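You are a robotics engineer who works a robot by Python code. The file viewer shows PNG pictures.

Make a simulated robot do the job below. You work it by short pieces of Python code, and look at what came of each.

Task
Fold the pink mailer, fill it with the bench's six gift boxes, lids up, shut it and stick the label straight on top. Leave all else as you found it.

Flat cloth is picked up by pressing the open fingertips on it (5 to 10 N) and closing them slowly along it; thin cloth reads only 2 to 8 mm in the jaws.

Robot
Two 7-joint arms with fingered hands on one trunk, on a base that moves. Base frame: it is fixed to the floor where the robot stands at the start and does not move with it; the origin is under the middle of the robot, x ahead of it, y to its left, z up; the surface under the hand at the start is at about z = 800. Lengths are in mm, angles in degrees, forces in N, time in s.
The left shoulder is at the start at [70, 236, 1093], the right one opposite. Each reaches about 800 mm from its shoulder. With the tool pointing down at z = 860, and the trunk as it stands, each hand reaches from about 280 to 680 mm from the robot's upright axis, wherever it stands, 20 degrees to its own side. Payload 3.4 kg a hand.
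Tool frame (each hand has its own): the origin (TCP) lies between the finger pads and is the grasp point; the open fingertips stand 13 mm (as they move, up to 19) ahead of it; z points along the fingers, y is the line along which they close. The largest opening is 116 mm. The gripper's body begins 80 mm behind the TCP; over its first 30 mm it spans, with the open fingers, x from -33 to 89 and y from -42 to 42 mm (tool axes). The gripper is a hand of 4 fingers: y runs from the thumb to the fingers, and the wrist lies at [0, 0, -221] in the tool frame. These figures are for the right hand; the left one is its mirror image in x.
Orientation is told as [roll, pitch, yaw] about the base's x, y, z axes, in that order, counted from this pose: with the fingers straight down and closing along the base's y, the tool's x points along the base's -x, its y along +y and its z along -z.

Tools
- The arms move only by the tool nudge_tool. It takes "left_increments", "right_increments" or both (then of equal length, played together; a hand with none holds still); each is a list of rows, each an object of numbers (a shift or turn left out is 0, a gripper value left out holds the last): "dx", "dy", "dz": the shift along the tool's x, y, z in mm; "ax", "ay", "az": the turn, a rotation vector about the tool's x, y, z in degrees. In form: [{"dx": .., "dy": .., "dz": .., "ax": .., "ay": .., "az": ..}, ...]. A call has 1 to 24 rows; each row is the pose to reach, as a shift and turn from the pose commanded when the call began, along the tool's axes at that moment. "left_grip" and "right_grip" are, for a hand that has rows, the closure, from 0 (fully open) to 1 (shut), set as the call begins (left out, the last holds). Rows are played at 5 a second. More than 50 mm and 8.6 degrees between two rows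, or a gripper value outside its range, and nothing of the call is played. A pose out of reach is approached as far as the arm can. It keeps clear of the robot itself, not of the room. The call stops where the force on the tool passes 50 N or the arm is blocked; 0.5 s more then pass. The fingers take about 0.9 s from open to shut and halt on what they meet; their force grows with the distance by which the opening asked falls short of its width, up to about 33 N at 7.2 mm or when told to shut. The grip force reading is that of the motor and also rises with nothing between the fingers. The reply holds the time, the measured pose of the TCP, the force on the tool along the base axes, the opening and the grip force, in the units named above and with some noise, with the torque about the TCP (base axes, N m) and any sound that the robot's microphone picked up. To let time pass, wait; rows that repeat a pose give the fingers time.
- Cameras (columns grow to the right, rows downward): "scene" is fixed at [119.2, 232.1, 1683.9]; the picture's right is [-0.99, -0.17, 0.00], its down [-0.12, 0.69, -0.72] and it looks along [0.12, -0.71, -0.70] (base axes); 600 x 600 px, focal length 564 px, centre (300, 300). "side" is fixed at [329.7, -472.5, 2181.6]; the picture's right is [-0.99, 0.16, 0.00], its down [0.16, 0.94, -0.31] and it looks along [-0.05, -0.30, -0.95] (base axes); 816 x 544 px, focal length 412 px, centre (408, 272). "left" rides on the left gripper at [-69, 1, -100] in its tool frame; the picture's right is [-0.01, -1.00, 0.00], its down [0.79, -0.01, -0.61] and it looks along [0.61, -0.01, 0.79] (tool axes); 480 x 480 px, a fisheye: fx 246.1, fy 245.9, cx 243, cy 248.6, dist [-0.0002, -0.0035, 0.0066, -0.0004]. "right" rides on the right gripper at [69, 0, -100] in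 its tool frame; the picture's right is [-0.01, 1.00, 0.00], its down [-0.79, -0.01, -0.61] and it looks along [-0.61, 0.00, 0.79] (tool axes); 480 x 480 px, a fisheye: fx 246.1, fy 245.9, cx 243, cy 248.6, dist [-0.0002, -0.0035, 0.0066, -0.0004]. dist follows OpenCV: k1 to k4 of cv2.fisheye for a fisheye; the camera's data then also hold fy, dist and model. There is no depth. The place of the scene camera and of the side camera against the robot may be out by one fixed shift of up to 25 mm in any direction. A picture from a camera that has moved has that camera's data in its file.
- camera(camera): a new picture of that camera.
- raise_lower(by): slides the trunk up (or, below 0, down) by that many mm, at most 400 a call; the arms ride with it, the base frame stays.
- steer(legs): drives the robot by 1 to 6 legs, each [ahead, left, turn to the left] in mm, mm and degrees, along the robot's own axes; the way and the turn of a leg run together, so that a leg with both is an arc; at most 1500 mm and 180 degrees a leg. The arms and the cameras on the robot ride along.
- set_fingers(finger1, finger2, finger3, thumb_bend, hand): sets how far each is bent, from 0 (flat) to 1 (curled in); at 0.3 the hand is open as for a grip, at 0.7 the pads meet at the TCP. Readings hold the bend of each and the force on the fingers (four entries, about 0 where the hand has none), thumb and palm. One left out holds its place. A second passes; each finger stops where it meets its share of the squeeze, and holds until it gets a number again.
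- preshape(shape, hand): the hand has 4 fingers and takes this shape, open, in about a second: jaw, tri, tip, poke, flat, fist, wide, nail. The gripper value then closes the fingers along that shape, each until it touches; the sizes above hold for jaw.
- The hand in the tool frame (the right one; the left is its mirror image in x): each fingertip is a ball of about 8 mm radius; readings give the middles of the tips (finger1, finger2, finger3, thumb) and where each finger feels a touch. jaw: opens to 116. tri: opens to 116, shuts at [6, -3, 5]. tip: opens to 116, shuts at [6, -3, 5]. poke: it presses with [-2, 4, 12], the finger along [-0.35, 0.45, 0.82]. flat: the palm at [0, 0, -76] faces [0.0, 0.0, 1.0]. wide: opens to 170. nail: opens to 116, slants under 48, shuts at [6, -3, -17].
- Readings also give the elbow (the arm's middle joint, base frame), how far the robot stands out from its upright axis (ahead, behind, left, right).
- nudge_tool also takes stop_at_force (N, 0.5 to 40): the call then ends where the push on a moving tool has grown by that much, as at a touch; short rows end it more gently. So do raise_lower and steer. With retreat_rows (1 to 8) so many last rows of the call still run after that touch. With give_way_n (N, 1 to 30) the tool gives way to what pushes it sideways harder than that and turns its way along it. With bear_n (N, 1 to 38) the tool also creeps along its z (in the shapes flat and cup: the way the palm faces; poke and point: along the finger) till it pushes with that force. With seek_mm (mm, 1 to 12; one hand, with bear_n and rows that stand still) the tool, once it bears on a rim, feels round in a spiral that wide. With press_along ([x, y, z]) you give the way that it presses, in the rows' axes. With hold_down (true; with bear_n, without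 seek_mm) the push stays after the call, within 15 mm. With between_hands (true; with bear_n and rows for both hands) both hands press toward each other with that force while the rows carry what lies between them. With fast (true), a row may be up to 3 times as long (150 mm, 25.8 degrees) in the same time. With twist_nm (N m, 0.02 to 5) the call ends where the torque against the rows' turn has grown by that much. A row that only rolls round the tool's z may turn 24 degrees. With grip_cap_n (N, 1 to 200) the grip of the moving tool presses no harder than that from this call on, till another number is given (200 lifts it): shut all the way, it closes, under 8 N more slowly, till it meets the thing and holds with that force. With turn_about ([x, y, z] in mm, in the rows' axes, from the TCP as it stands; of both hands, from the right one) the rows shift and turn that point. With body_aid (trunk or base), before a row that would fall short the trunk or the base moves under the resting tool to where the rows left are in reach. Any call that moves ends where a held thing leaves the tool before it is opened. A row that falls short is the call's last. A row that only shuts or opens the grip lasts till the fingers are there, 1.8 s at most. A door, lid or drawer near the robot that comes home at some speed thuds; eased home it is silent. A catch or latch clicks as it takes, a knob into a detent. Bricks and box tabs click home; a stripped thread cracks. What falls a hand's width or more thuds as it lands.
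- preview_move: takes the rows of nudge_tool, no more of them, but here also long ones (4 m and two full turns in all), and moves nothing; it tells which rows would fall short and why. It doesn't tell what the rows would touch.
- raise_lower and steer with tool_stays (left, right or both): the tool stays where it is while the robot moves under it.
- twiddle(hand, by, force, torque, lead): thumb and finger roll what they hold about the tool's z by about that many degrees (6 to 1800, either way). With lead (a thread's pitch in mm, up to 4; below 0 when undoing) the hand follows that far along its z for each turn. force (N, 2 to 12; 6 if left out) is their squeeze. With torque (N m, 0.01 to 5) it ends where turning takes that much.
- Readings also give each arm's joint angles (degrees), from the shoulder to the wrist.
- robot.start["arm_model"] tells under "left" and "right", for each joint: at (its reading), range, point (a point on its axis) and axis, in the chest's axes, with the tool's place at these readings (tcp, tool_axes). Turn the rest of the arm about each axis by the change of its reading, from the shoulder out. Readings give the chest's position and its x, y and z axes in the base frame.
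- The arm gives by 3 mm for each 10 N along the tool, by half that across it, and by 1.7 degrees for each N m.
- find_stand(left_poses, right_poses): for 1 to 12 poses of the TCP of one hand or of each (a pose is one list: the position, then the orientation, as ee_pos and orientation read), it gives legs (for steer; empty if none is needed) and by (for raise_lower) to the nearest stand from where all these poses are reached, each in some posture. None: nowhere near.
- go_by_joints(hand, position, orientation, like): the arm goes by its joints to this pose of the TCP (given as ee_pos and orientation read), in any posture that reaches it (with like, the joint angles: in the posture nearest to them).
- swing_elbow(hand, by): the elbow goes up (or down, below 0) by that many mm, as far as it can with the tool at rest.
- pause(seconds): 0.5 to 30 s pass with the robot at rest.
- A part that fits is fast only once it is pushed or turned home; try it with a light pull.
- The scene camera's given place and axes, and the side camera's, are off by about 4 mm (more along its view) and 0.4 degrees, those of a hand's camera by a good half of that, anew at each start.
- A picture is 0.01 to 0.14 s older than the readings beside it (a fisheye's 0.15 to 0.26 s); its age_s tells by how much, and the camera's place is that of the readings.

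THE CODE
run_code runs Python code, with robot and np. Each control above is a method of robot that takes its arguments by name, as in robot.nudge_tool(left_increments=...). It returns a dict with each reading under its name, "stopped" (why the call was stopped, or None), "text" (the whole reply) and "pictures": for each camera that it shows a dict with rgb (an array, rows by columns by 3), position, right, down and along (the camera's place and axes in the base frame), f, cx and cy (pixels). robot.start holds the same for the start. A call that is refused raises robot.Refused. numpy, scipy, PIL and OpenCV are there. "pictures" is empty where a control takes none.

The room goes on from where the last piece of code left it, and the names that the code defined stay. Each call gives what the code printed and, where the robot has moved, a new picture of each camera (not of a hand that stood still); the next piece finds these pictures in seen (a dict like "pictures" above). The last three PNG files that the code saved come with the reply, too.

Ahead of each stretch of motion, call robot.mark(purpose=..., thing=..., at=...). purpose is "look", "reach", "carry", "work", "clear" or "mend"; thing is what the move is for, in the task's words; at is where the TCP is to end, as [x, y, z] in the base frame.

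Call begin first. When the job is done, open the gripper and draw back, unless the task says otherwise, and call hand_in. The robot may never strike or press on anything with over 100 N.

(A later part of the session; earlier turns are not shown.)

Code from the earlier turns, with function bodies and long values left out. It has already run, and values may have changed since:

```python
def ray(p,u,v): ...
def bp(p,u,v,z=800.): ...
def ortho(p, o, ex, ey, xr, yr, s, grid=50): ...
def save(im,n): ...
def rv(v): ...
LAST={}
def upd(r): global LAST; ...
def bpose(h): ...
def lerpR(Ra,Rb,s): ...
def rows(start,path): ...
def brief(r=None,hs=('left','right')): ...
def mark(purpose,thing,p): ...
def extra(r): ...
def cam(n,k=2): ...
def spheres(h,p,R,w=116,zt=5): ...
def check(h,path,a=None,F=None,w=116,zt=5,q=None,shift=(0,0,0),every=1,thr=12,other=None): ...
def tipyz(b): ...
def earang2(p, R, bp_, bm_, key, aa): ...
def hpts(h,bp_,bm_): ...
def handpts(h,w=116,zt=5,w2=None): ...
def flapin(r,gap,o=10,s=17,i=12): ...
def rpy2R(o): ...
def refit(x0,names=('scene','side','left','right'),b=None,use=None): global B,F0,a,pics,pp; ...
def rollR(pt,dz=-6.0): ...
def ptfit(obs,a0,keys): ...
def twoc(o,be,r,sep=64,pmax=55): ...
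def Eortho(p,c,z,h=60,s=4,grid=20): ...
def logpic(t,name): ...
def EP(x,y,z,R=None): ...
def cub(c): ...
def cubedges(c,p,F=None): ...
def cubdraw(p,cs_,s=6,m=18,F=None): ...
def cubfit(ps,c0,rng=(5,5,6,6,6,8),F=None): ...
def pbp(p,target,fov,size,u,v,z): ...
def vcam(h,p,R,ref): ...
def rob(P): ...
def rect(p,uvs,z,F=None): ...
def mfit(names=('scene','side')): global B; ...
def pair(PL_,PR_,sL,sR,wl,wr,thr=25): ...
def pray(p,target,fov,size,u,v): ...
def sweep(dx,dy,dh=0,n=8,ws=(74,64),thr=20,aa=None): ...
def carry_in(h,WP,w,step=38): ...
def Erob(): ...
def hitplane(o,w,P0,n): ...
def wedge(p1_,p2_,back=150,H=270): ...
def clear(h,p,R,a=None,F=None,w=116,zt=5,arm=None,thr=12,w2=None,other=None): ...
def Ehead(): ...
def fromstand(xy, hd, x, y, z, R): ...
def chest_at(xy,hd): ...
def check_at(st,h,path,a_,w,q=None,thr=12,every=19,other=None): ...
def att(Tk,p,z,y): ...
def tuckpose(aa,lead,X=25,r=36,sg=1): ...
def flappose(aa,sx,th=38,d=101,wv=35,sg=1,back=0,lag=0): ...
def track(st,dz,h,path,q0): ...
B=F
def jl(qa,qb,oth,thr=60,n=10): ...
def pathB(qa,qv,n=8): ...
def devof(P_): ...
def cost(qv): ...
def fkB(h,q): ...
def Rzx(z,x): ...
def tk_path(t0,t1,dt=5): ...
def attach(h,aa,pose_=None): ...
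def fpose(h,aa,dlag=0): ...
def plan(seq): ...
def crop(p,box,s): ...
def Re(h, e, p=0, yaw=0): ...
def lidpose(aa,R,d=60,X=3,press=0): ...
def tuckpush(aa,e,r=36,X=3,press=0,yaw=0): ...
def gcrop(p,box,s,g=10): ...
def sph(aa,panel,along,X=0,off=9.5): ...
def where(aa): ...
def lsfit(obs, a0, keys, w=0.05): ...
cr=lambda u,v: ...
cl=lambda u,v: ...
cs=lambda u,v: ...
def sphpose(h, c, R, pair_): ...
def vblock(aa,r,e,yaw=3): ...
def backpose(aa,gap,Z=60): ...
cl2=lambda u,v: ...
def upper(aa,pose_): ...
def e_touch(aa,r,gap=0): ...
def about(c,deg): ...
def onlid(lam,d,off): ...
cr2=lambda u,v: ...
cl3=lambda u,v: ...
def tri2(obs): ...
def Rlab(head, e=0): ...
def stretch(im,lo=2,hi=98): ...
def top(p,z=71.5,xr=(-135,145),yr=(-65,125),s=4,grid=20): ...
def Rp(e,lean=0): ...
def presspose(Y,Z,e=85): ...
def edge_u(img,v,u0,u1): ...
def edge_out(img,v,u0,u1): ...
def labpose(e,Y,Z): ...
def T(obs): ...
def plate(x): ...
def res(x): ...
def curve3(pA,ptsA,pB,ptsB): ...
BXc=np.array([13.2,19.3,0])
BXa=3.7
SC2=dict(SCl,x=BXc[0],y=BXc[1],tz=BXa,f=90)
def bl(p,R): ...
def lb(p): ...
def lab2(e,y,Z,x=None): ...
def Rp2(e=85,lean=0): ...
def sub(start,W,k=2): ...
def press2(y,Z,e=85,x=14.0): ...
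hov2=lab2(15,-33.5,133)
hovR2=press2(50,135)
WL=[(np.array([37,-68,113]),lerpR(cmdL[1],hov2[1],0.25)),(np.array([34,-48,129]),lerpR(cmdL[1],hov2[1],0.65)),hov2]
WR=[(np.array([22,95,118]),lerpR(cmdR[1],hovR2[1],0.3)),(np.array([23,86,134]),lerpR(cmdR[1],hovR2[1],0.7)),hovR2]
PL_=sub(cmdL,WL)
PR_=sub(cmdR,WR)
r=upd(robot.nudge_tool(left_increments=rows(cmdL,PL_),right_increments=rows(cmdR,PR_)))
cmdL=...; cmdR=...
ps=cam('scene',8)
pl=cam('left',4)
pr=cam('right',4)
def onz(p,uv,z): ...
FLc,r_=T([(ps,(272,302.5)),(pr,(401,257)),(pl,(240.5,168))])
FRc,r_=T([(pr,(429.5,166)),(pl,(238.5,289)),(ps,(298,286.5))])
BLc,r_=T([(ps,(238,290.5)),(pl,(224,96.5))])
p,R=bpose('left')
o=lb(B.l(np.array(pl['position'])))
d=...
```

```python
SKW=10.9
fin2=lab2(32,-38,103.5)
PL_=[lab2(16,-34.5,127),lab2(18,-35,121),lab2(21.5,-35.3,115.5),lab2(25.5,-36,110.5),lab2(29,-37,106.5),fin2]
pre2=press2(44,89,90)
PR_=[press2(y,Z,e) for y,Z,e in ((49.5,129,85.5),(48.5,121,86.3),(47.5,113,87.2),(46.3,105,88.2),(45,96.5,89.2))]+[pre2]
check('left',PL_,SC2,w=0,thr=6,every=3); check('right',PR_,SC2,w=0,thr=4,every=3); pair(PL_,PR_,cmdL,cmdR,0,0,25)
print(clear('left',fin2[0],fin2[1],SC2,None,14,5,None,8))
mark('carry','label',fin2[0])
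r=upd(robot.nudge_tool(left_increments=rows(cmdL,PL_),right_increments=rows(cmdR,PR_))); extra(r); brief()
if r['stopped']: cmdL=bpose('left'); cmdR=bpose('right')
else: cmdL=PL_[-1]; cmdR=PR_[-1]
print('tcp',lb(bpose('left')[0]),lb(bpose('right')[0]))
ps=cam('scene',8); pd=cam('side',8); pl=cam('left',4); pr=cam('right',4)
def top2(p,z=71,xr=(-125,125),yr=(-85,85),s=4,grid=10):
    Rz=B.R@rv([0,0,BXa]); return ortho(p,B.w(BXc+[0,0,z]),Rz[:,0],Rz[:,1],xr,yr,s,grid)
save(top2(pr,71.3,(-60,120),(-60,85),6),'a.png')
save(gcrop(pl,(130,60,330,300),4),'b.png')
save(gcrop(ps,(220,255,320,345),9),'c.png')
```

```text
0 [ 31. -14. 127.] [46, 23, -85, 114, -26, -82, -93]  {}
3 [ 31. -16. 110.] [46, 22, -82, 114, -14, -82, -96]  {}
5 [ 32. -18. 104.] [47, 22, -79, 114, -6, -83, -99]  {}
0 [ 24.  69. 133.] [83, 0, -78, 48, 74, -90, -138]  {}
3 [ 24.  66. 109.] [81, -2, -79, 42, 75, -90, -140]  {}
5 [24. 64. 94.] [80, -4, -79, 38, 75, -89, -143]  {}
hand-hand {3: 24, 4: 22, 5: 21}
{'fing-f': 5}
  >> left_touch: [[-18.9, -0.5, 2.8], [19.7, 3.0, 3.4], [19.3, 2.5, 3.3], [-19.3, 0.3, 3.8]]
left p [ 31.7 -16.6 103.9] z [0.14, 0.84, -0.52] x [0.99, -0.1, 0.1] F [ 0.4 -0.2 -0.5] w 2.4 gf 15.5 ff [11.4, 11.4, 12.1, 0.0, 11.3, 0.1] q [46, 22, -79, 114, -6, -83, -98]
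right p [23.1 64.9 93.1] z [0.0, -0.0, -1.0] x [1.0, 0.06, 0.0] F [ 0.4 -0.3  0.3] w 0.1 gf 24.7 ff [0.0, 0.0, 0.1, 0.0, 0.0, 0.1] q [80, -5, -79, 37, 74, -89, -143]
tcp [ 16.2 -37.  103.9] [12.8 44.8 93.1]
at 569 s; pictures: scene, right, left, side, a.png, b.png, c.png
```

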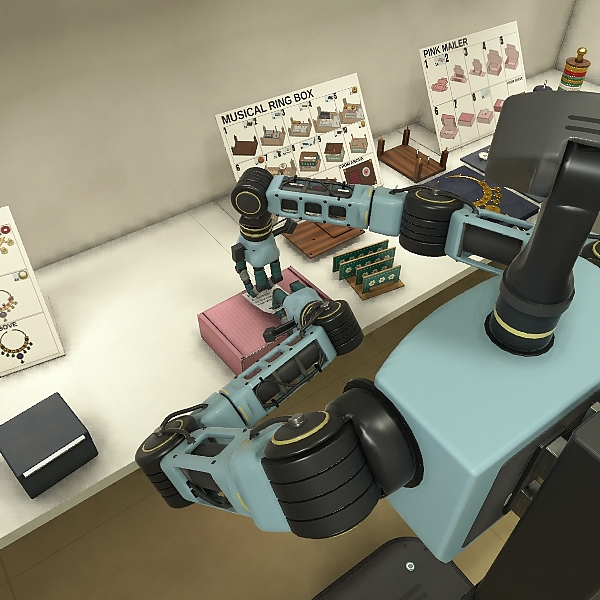

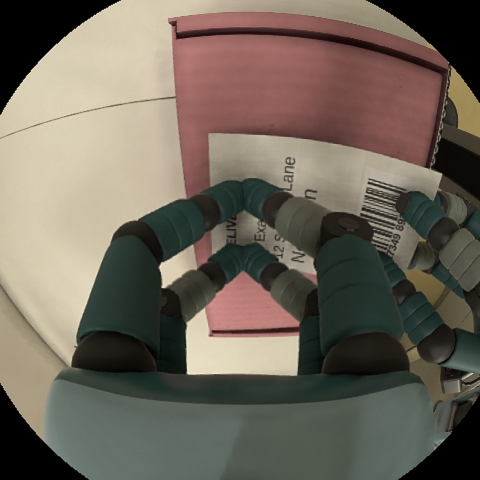

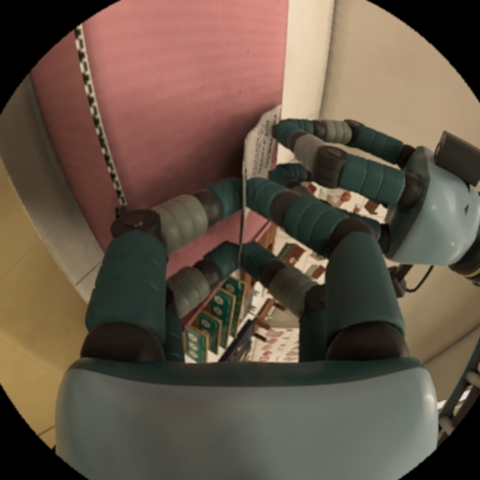

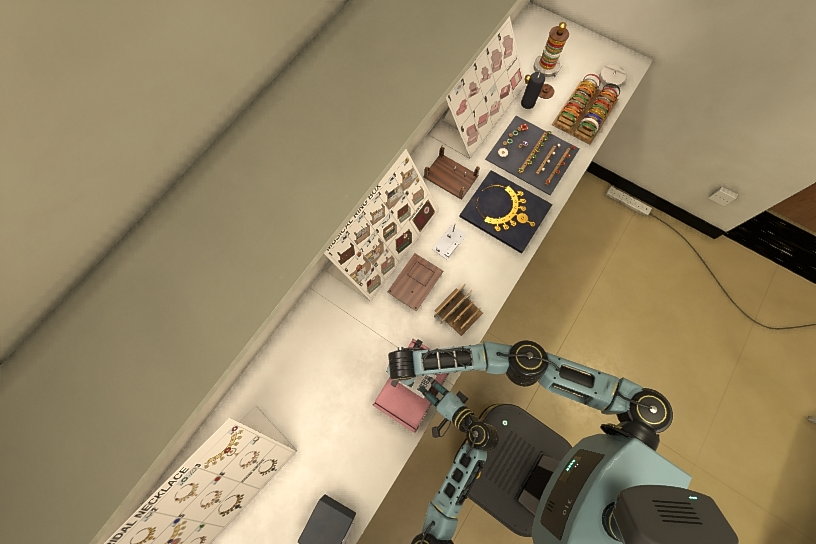

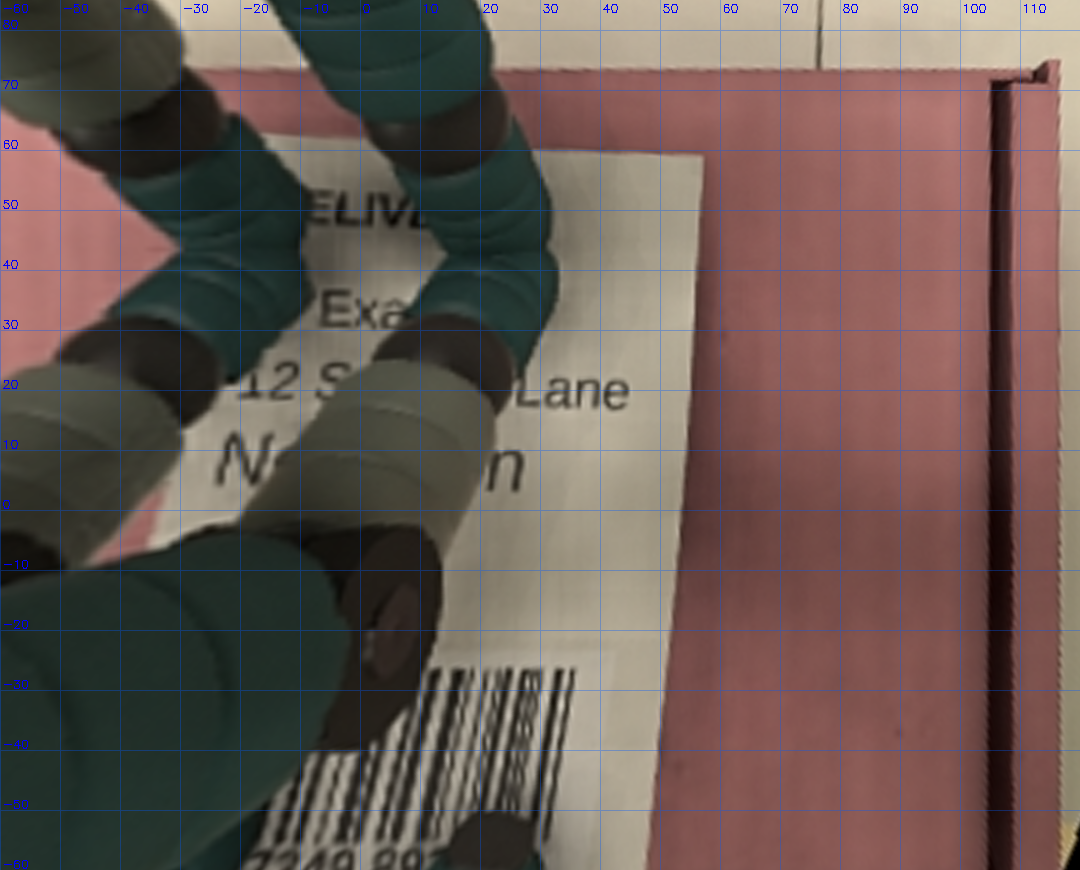

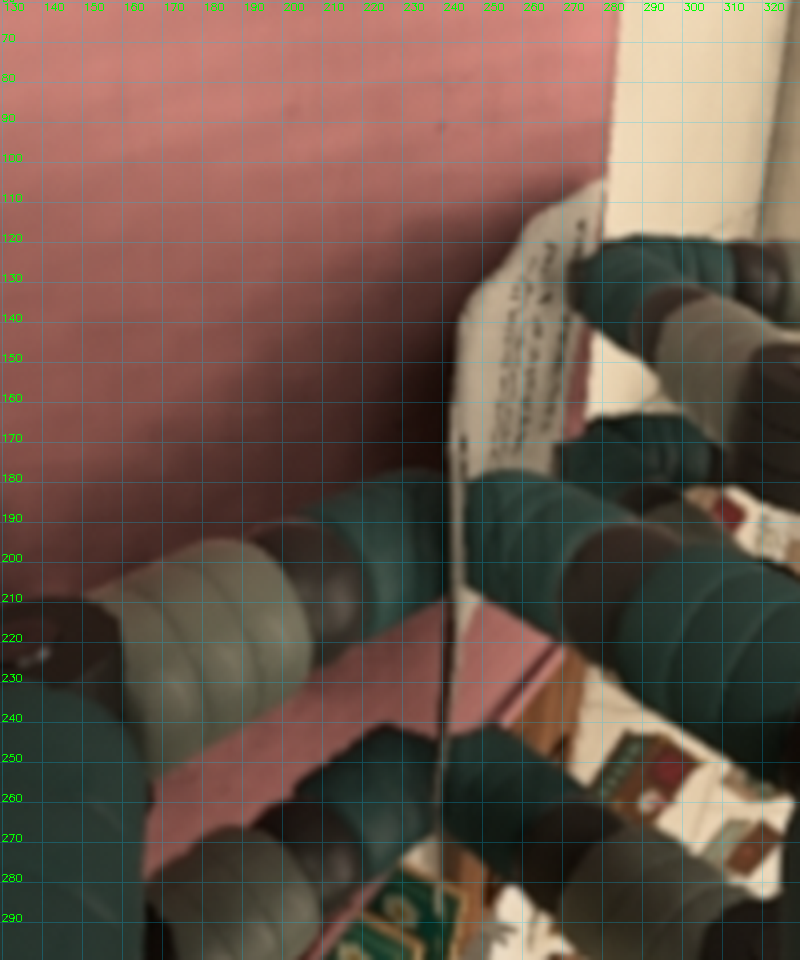

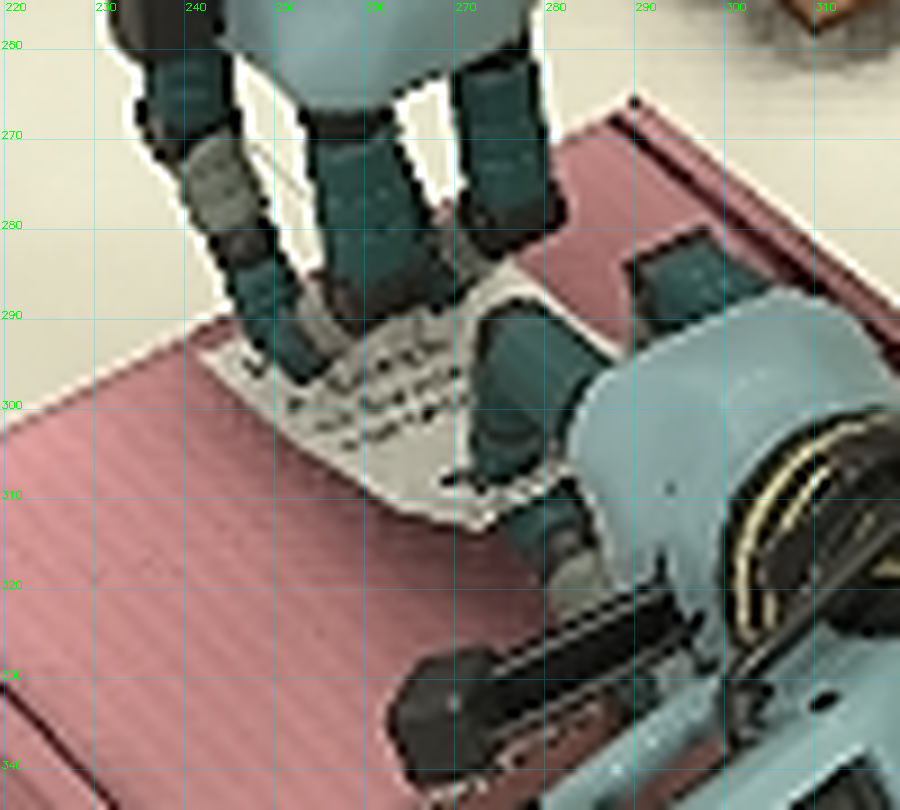

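```python
def turn_about(P,c,a):
    c=bl(c,np.eye(3))[0]; Rz=rv([0,0,a]); return (c+Rz@(P[0]-c),Rz@P[1])
PL_=[turn_about(cmdL,[18.5,55,0],a) for a in (1.2,2.4)]
mark('carry','label',PL_[-1][0])
r=upd(robot.nudge_tool(left_increments=rows(cmdL,PL_))); extra(r); brief()
cmdL=bpose('left') if r['stopped'] else PL_[-1]
print('tcp',lb(bpose('left')[0]),lb(bpose('right')[0]))
ps=cam('scene',8); pl=cam('left',4); pr=cam('right',4)
save(top2(pr,71.3,(-60,120),(-60,85),6),'a.png')
save(gcrop(pl,(130,60,330,300),4),'b.png')
```

```text
>> left_touch: [[-18.7, -0.2, 3.5], [19.3, 1.7, 3.3], [19.1, 2.1, 2.6], [-19.1, 0.1, 3.5]]
left p [ 35.4 -16.  102.2] z [0.1, 0.85, -0.52] x [0.99, -0.05, 0.1] F [-0.2  0.8  0. ] w 2.4 gf 14.9 ff [11.3, 11.4, 12.2, 0.0, 11.2, 0.1] q [46, 20, -79, 112, -7, -85, -97]
right p [23.1 64.9 93.3] z [0.0, -0.0, -1.0] x [1.0, 0.06, 0.0] F [-0.6  0.   0.1] w 0.1 gf 25.0 ff [0.0, 0.0, 0.0, 0.1, 0.1, 0.1] q [80, -5, -79, 37, 74, -89, -143]
tcp [ 19.9 -36.7 102.2] [12.8 44.8 93.3]
at 570 s; pictures: scene, side, a.png, b.png
```

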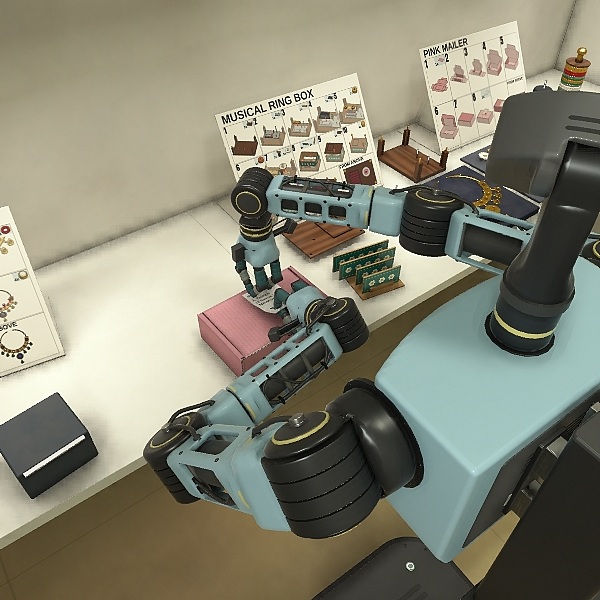

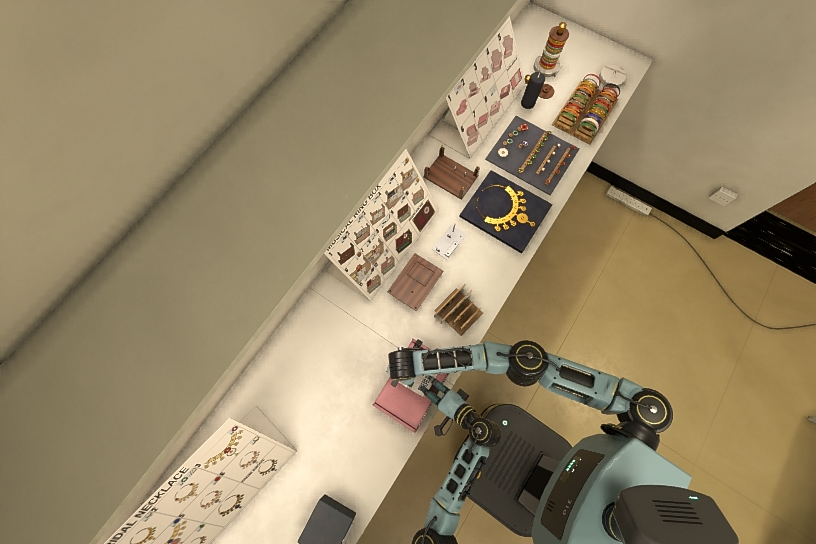

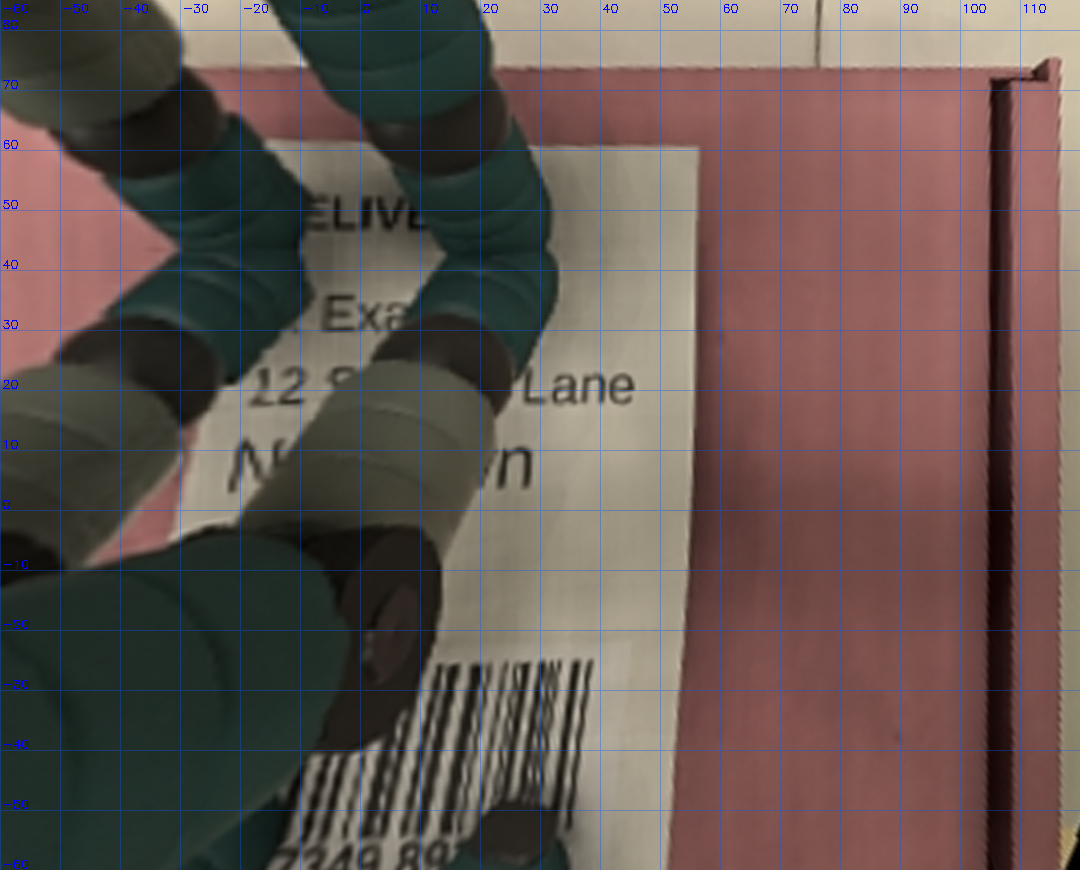

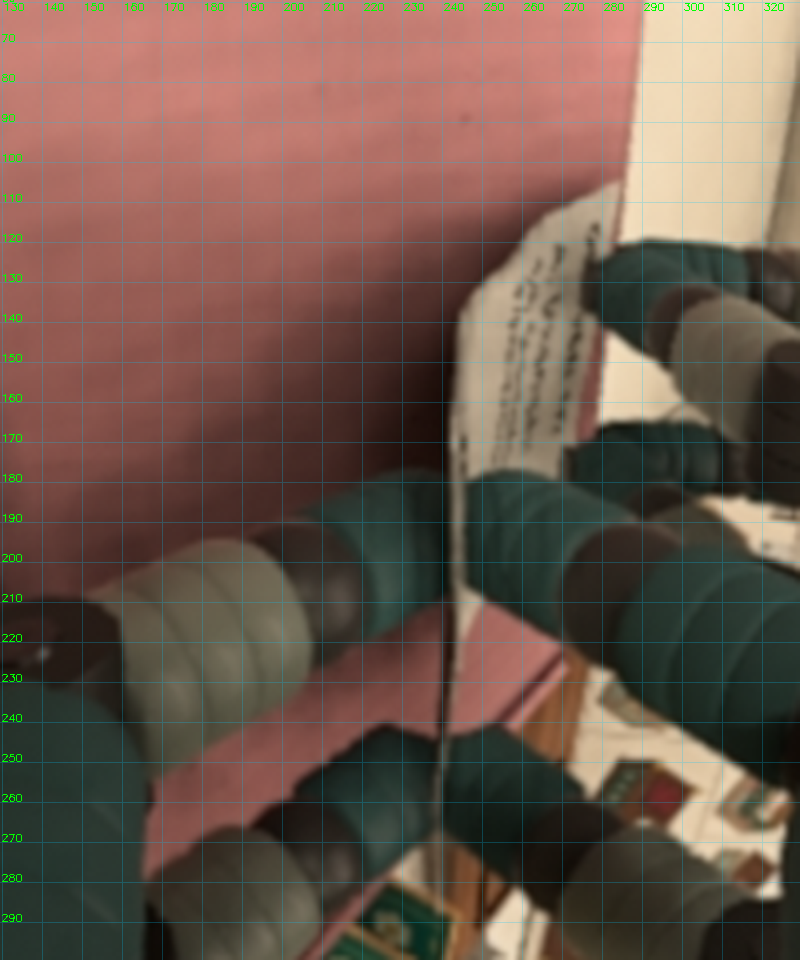

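```python
mark('work','label',press2(44,79,90)[0])
r=upd(robot.nudge_tool(right_increments=[{'dz':0.0}]*9,bear_n=14,hold_down=True)); extra(r); brief()
print('tcp',lb(bpose('left')[0]),lb(bpose('right')[0]))
ps=cam('scene',8); pl=cam('left',4); pr=cam('right',4)
save(top2(pr,71.3,(-60,120),(-60,85),6),'a.png')
save(gcrop(pl,(130,60,330,300),4),'b.png')
```

```text
>> left_touch: [[-18.1, 1.0, 2.6], [18.6, 2.0, 3.2], [17.8, 1.8, 3.8], [-19.3, -0.4, 3.1]]
left p [ 36.2 -15.7 102.3] z [0.1, 0.85, -0.52] x [0.99, -0.05, 0.11] F [-2.2  1.6 -0.5] w 1.9 gf 14.9 ff [12.5, 11.5, 14.6, 0.0, 9.9, 0.0] q [46, 20, -78, 112, -7, -85, -97]
right p [22.7 64.9 84.5] z [0.0, 0.0, -1.0] x [1.0, 0.06, 0.0] F [ 1.6 -0.7 13.3] w 0.1 gf 24.6 ff [0.0, 0.0, 0.0, 0.1, 0.0, 0.0] q [79, -6, -79, 35, 74, -88, -143]
tcp [ 20.7 -36.4 102.3] [12.4 44.9 84.5]
at 572 s; pictures: scene, right, side, a.png, b.png
```

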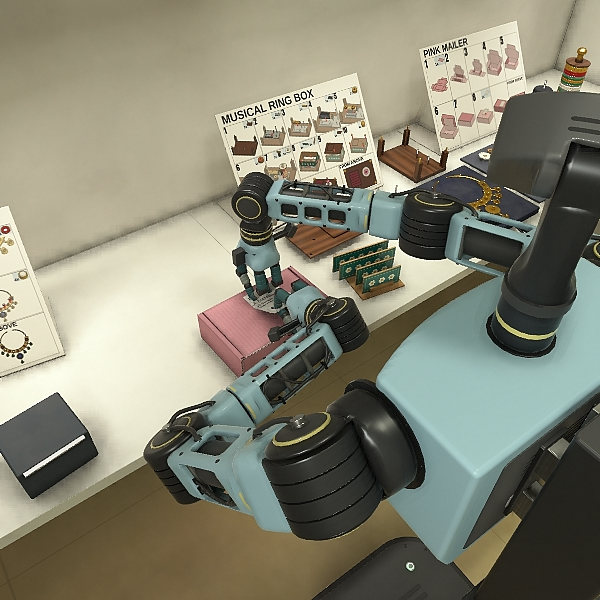

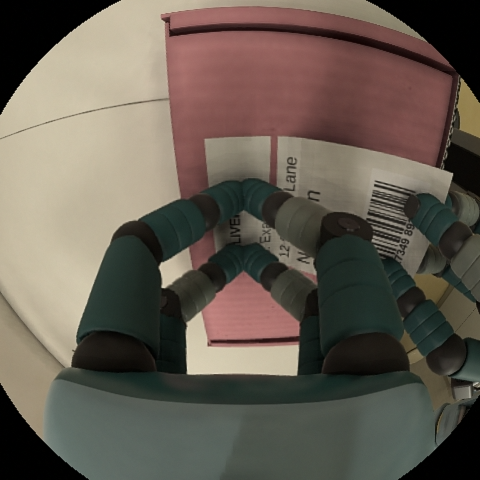

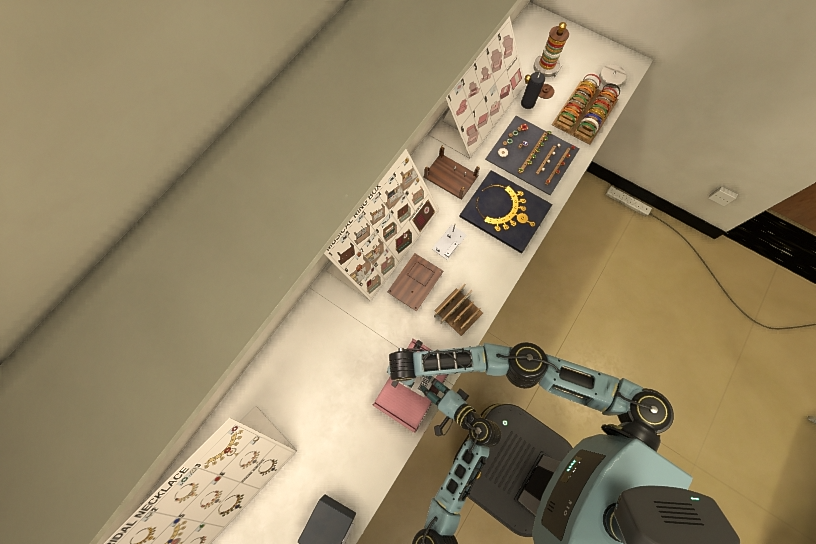

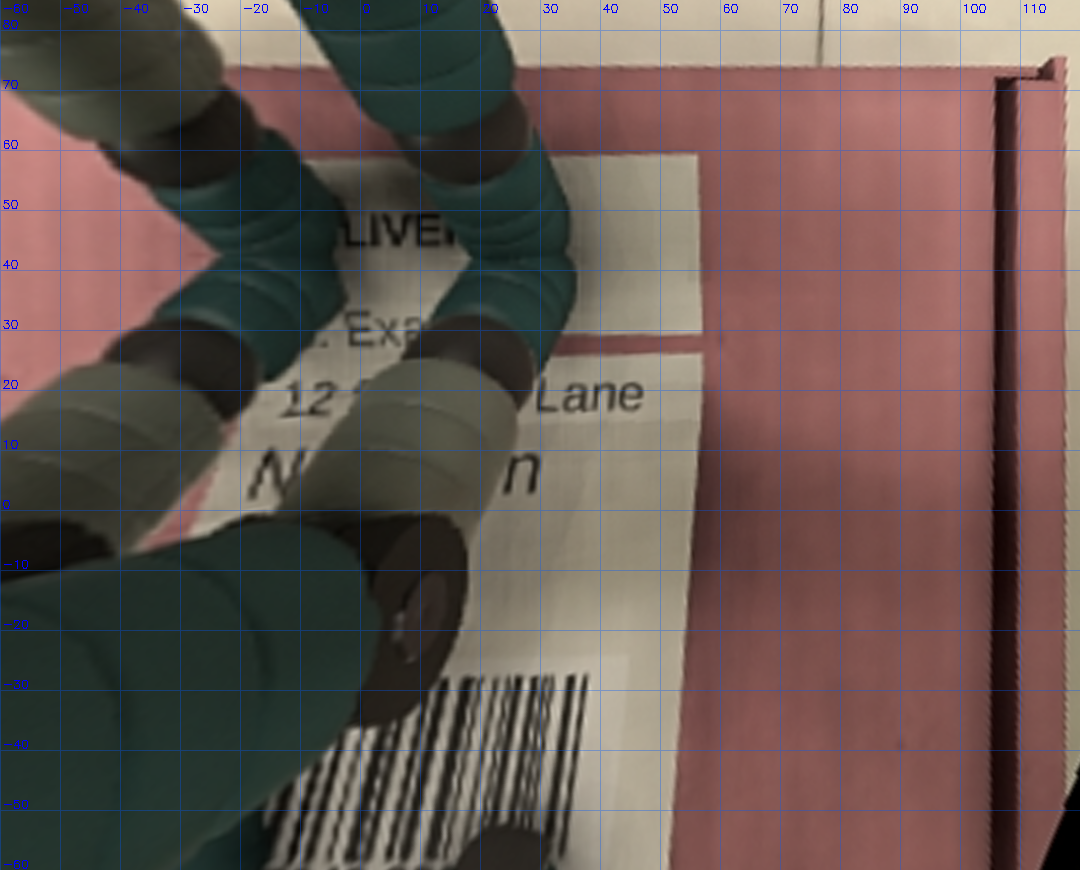

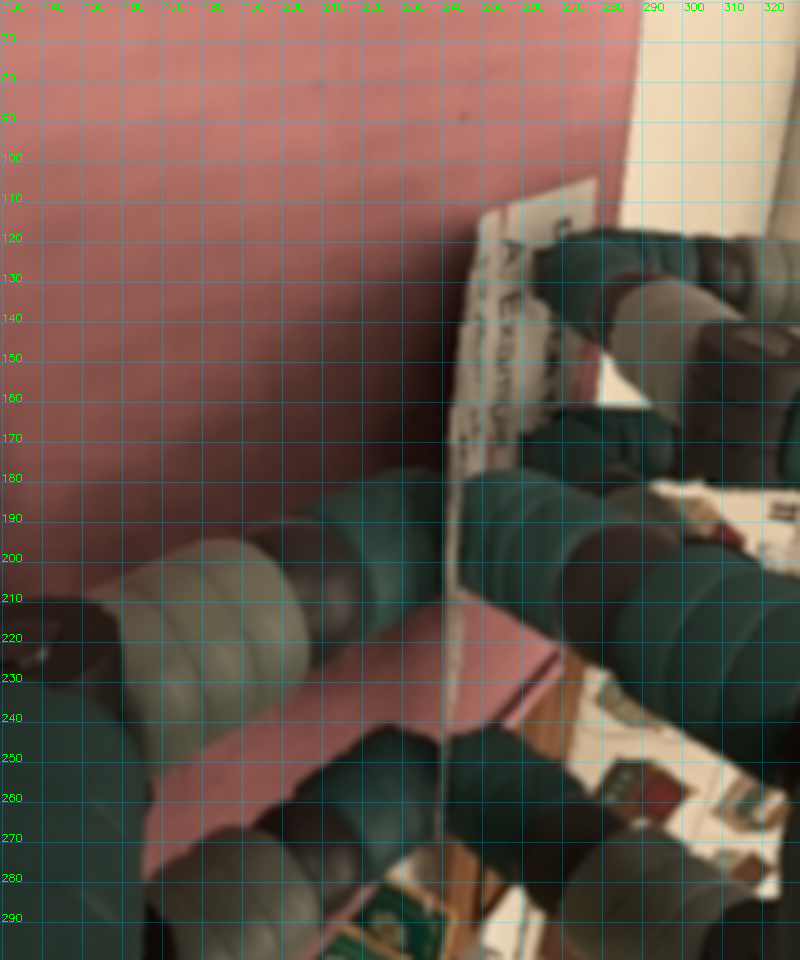

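```python
mark('clear','label',cmdL[0])
r=upd(robot.nudge_tool(left_increments=[{'dz':0.0}],left_grip=1-15/116)); extra(r); brief()
print(LAST['left_fingertips'])
print('tcp',lb(bpose('left')[0]),lb(bpose('right')[0]))
ps=cam('scene',8); pl=cam('left',4); pr=cam('right',4)
save(top2(pr,71.3,(-60,120),(-85,85),5),'a.png')
save(gcrop(pl,(130,60,330,320),4),'b.png')
save(crop(pr,(160,80,480,330),3),'c.png')
```

```text
>> left_touch: [[-20.4, 9.5, 4.9], -, -, -]
left p [ 36.6 -16.  102.5] z [0.1, 0.85, -0.52] x [0.99, -0.05, 0.11] F [-0.2 -0.2 -0.1] w 14.6 gf 0.0 ff [0.9, 0.1, 0.0, 0.0, 0.1, 0.0] q [46, 20, -79, 112, -7, -85, -97]
right p [22.8 64.8 84.5] z [0.0, 0.0, -1.0] x [1.0, 0.06, 0.0] F [ 1.5  1.1 13.3] w 0.1 gf 24.6 ff [0.0, 0.0, 0.0, 0.0, 0.0, 0.0] q [79, -6, -79, 35, 74, -88, -143]
[[-18.7, 16.1, 5.6], [19.3, 15.5, 4.6], [18.6, -14.9, 4.8], [-18.6, -15.3, 5.2]]
tcp [ 21.  -36.8 102.5] [12.5 44.8 84.5]
at 574 s; pictures: scene, left, side, a.png, b.png, c.png
```

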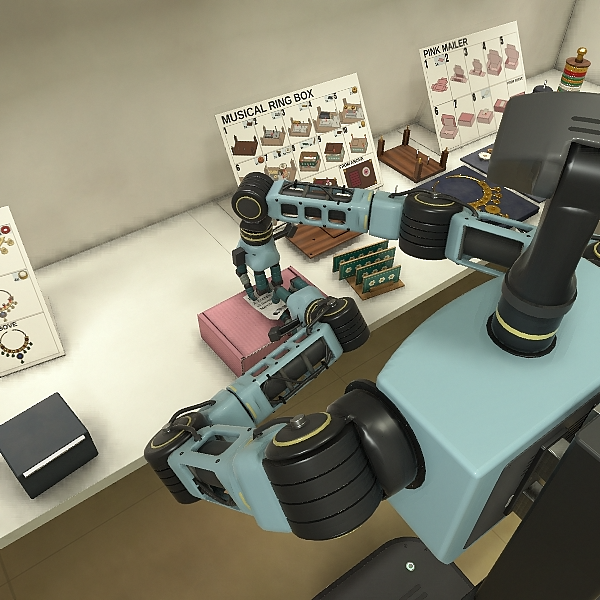

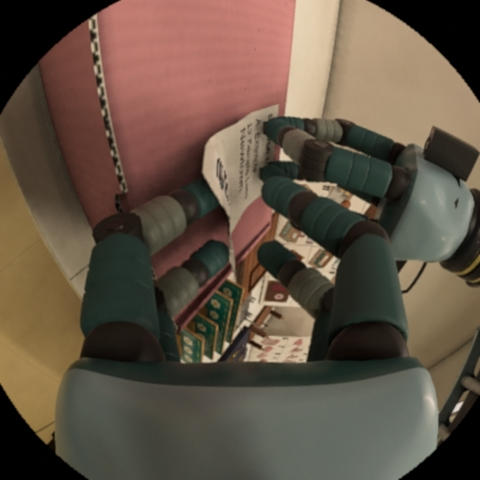

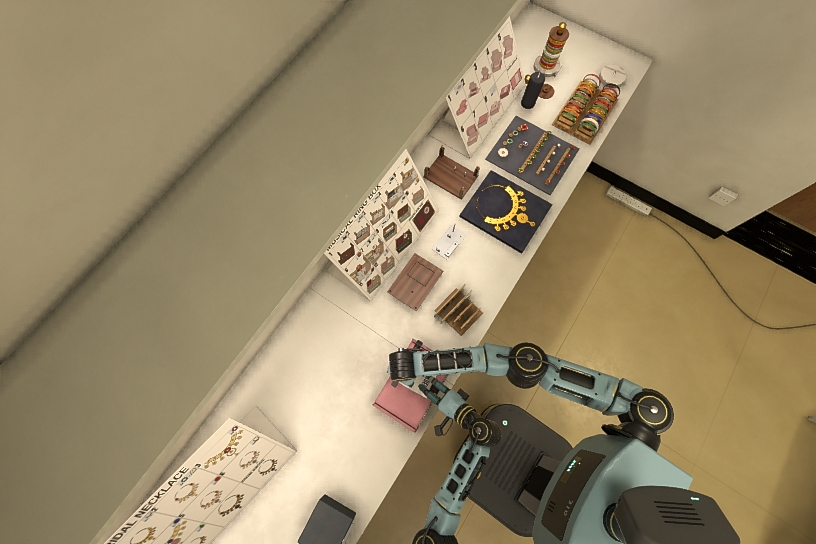

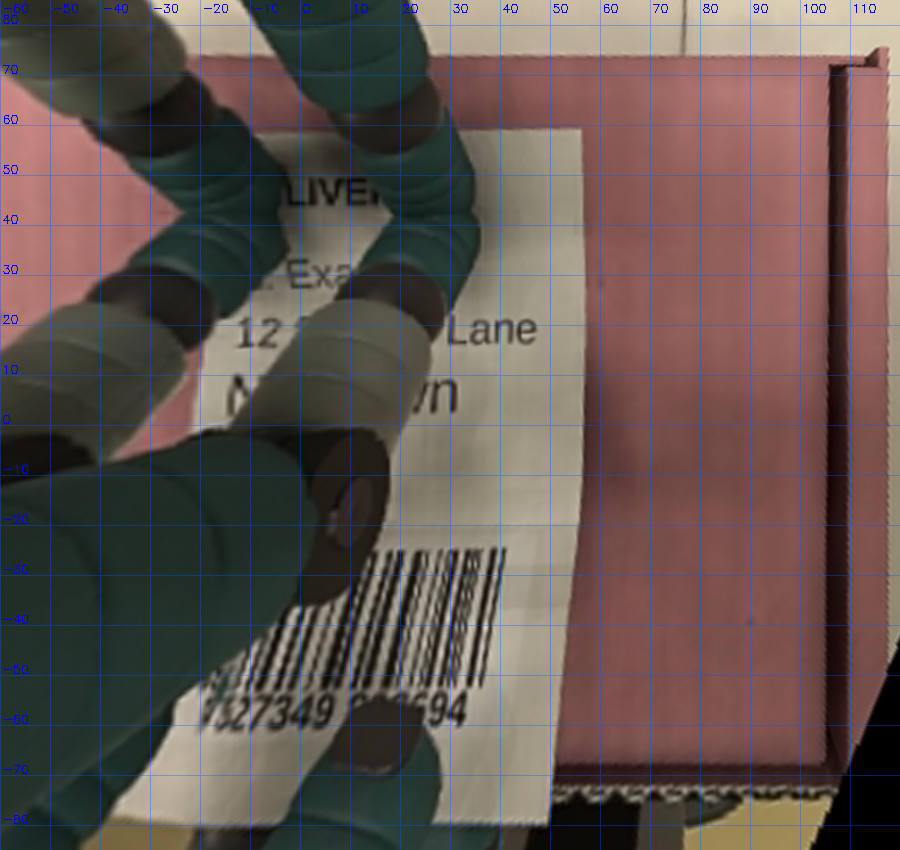

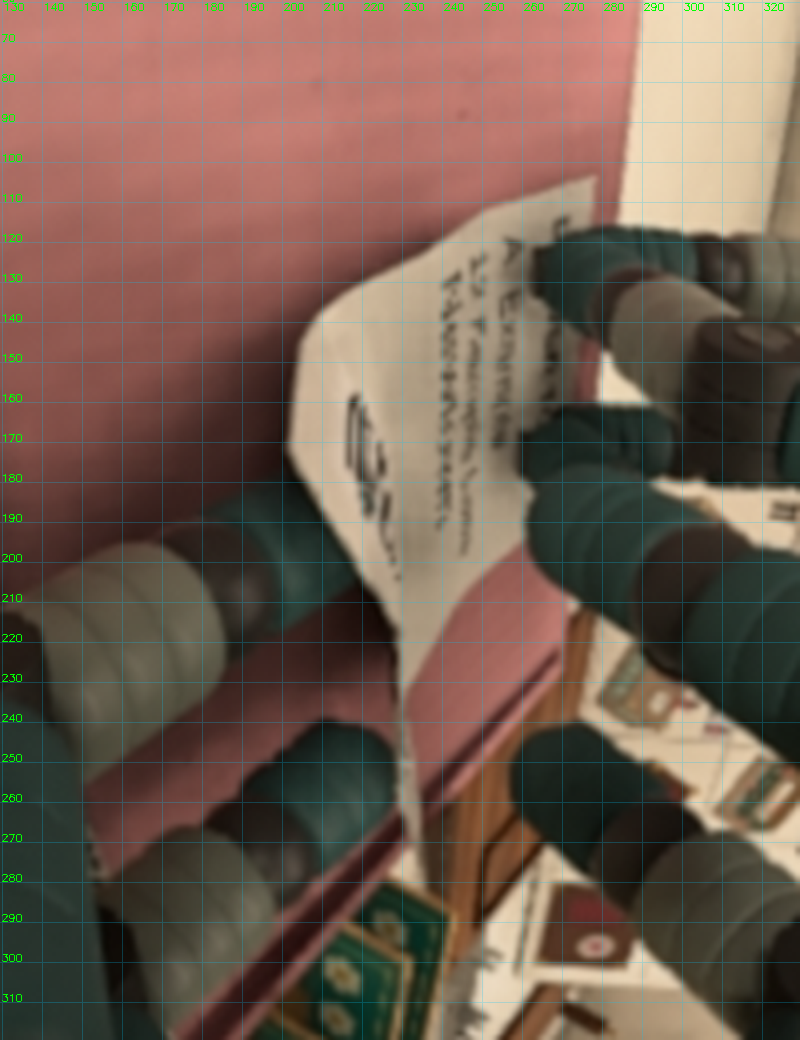

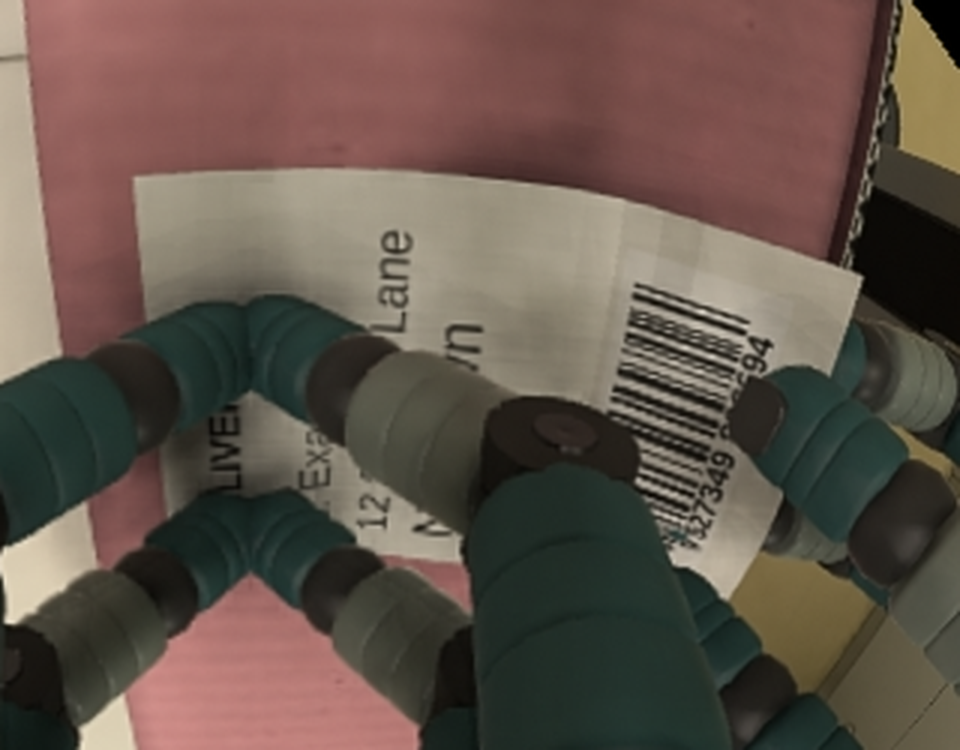

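```python
uyB=rv([0,0,BXa])@np.array([0,1.,0])
PL_=[(cmdL[0]-uyB*d+np.array([0,0,dz]),cmdL[1]) for d,dz in ((4,-0.3),(9,-0.6),(15,-0.8),(22,-0.8),(29,-0.8),(36,-0.8))]
for P in PL_: print(clear('left',P[0],P[1],SC2,None,15,5,None,6),end=' ')
mark('clear','label',PL_[-1][0])
r=upd(robot.nudge_tool(left_increments=rows(cmdL,PL_),stop_at_force=4)); extra(r); brief()
cmdL=bpose('left') if r['stopped'] else PL_[-1]
print('tcp',lb(bpose('left')[0]),lb(bpose('right')[0]))
ps=cam('scene',8); pl=cam('left',4); pr=cam('right',4)
save(top2(pr,71.3,(-60,120),(-85,85),5),'a.png')
save(gcrop(pl,(130,60,330,320),4),'b.png')
save(gcrop(ps,(220,255,340,365),8),'c.png')
```

```text
{'fing-f': 5} {'fing-f': 4} {'fing-f': 5} {'fing-f': 5} {} {}   >> left_touch: [[-21.6, 8.1, 2.9], -, -, -]
  >> stopped in row 3 (left hand): the force on the tool changed by as much as was asked; the commanded pose now lies on the row's line, as far along as the tool got
STOPPED: stopped in row 3 (left hand): the force on the tool changed by as much as was asked; the commanded pose now lies on the row's line, as far along as the tool got
left p [ 37.5 -19.9 102.6] z [0.1, 0.85, -0.52] x [0.99, -0.05, 0.11] F [0.6 0.6 0. ] w 14.6 gf 0.0 ff [0.6, 0.1, 0.1, 0.0, 0.1, 0.0] q [46, 20, -79, 113, -7, -85, -97]
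right p [22.7 64.7 84.5] z [0.0, 0.0, -1.0] x [1.0, 0.06, 0.0] F [ 1.5  0.6 14.9] w 0.1 gf 24.5 ff [0.0, 0.0, 0.0, 0.0, 0.0, 0.0] q [79, -6, -79, 35, 74, -88, -143]
tcp [ 21.7 -40.6 102.6] [12.4 44.7 84.5]
at 575 s; pictures: scene, side, a.png, b.png, c.png
```

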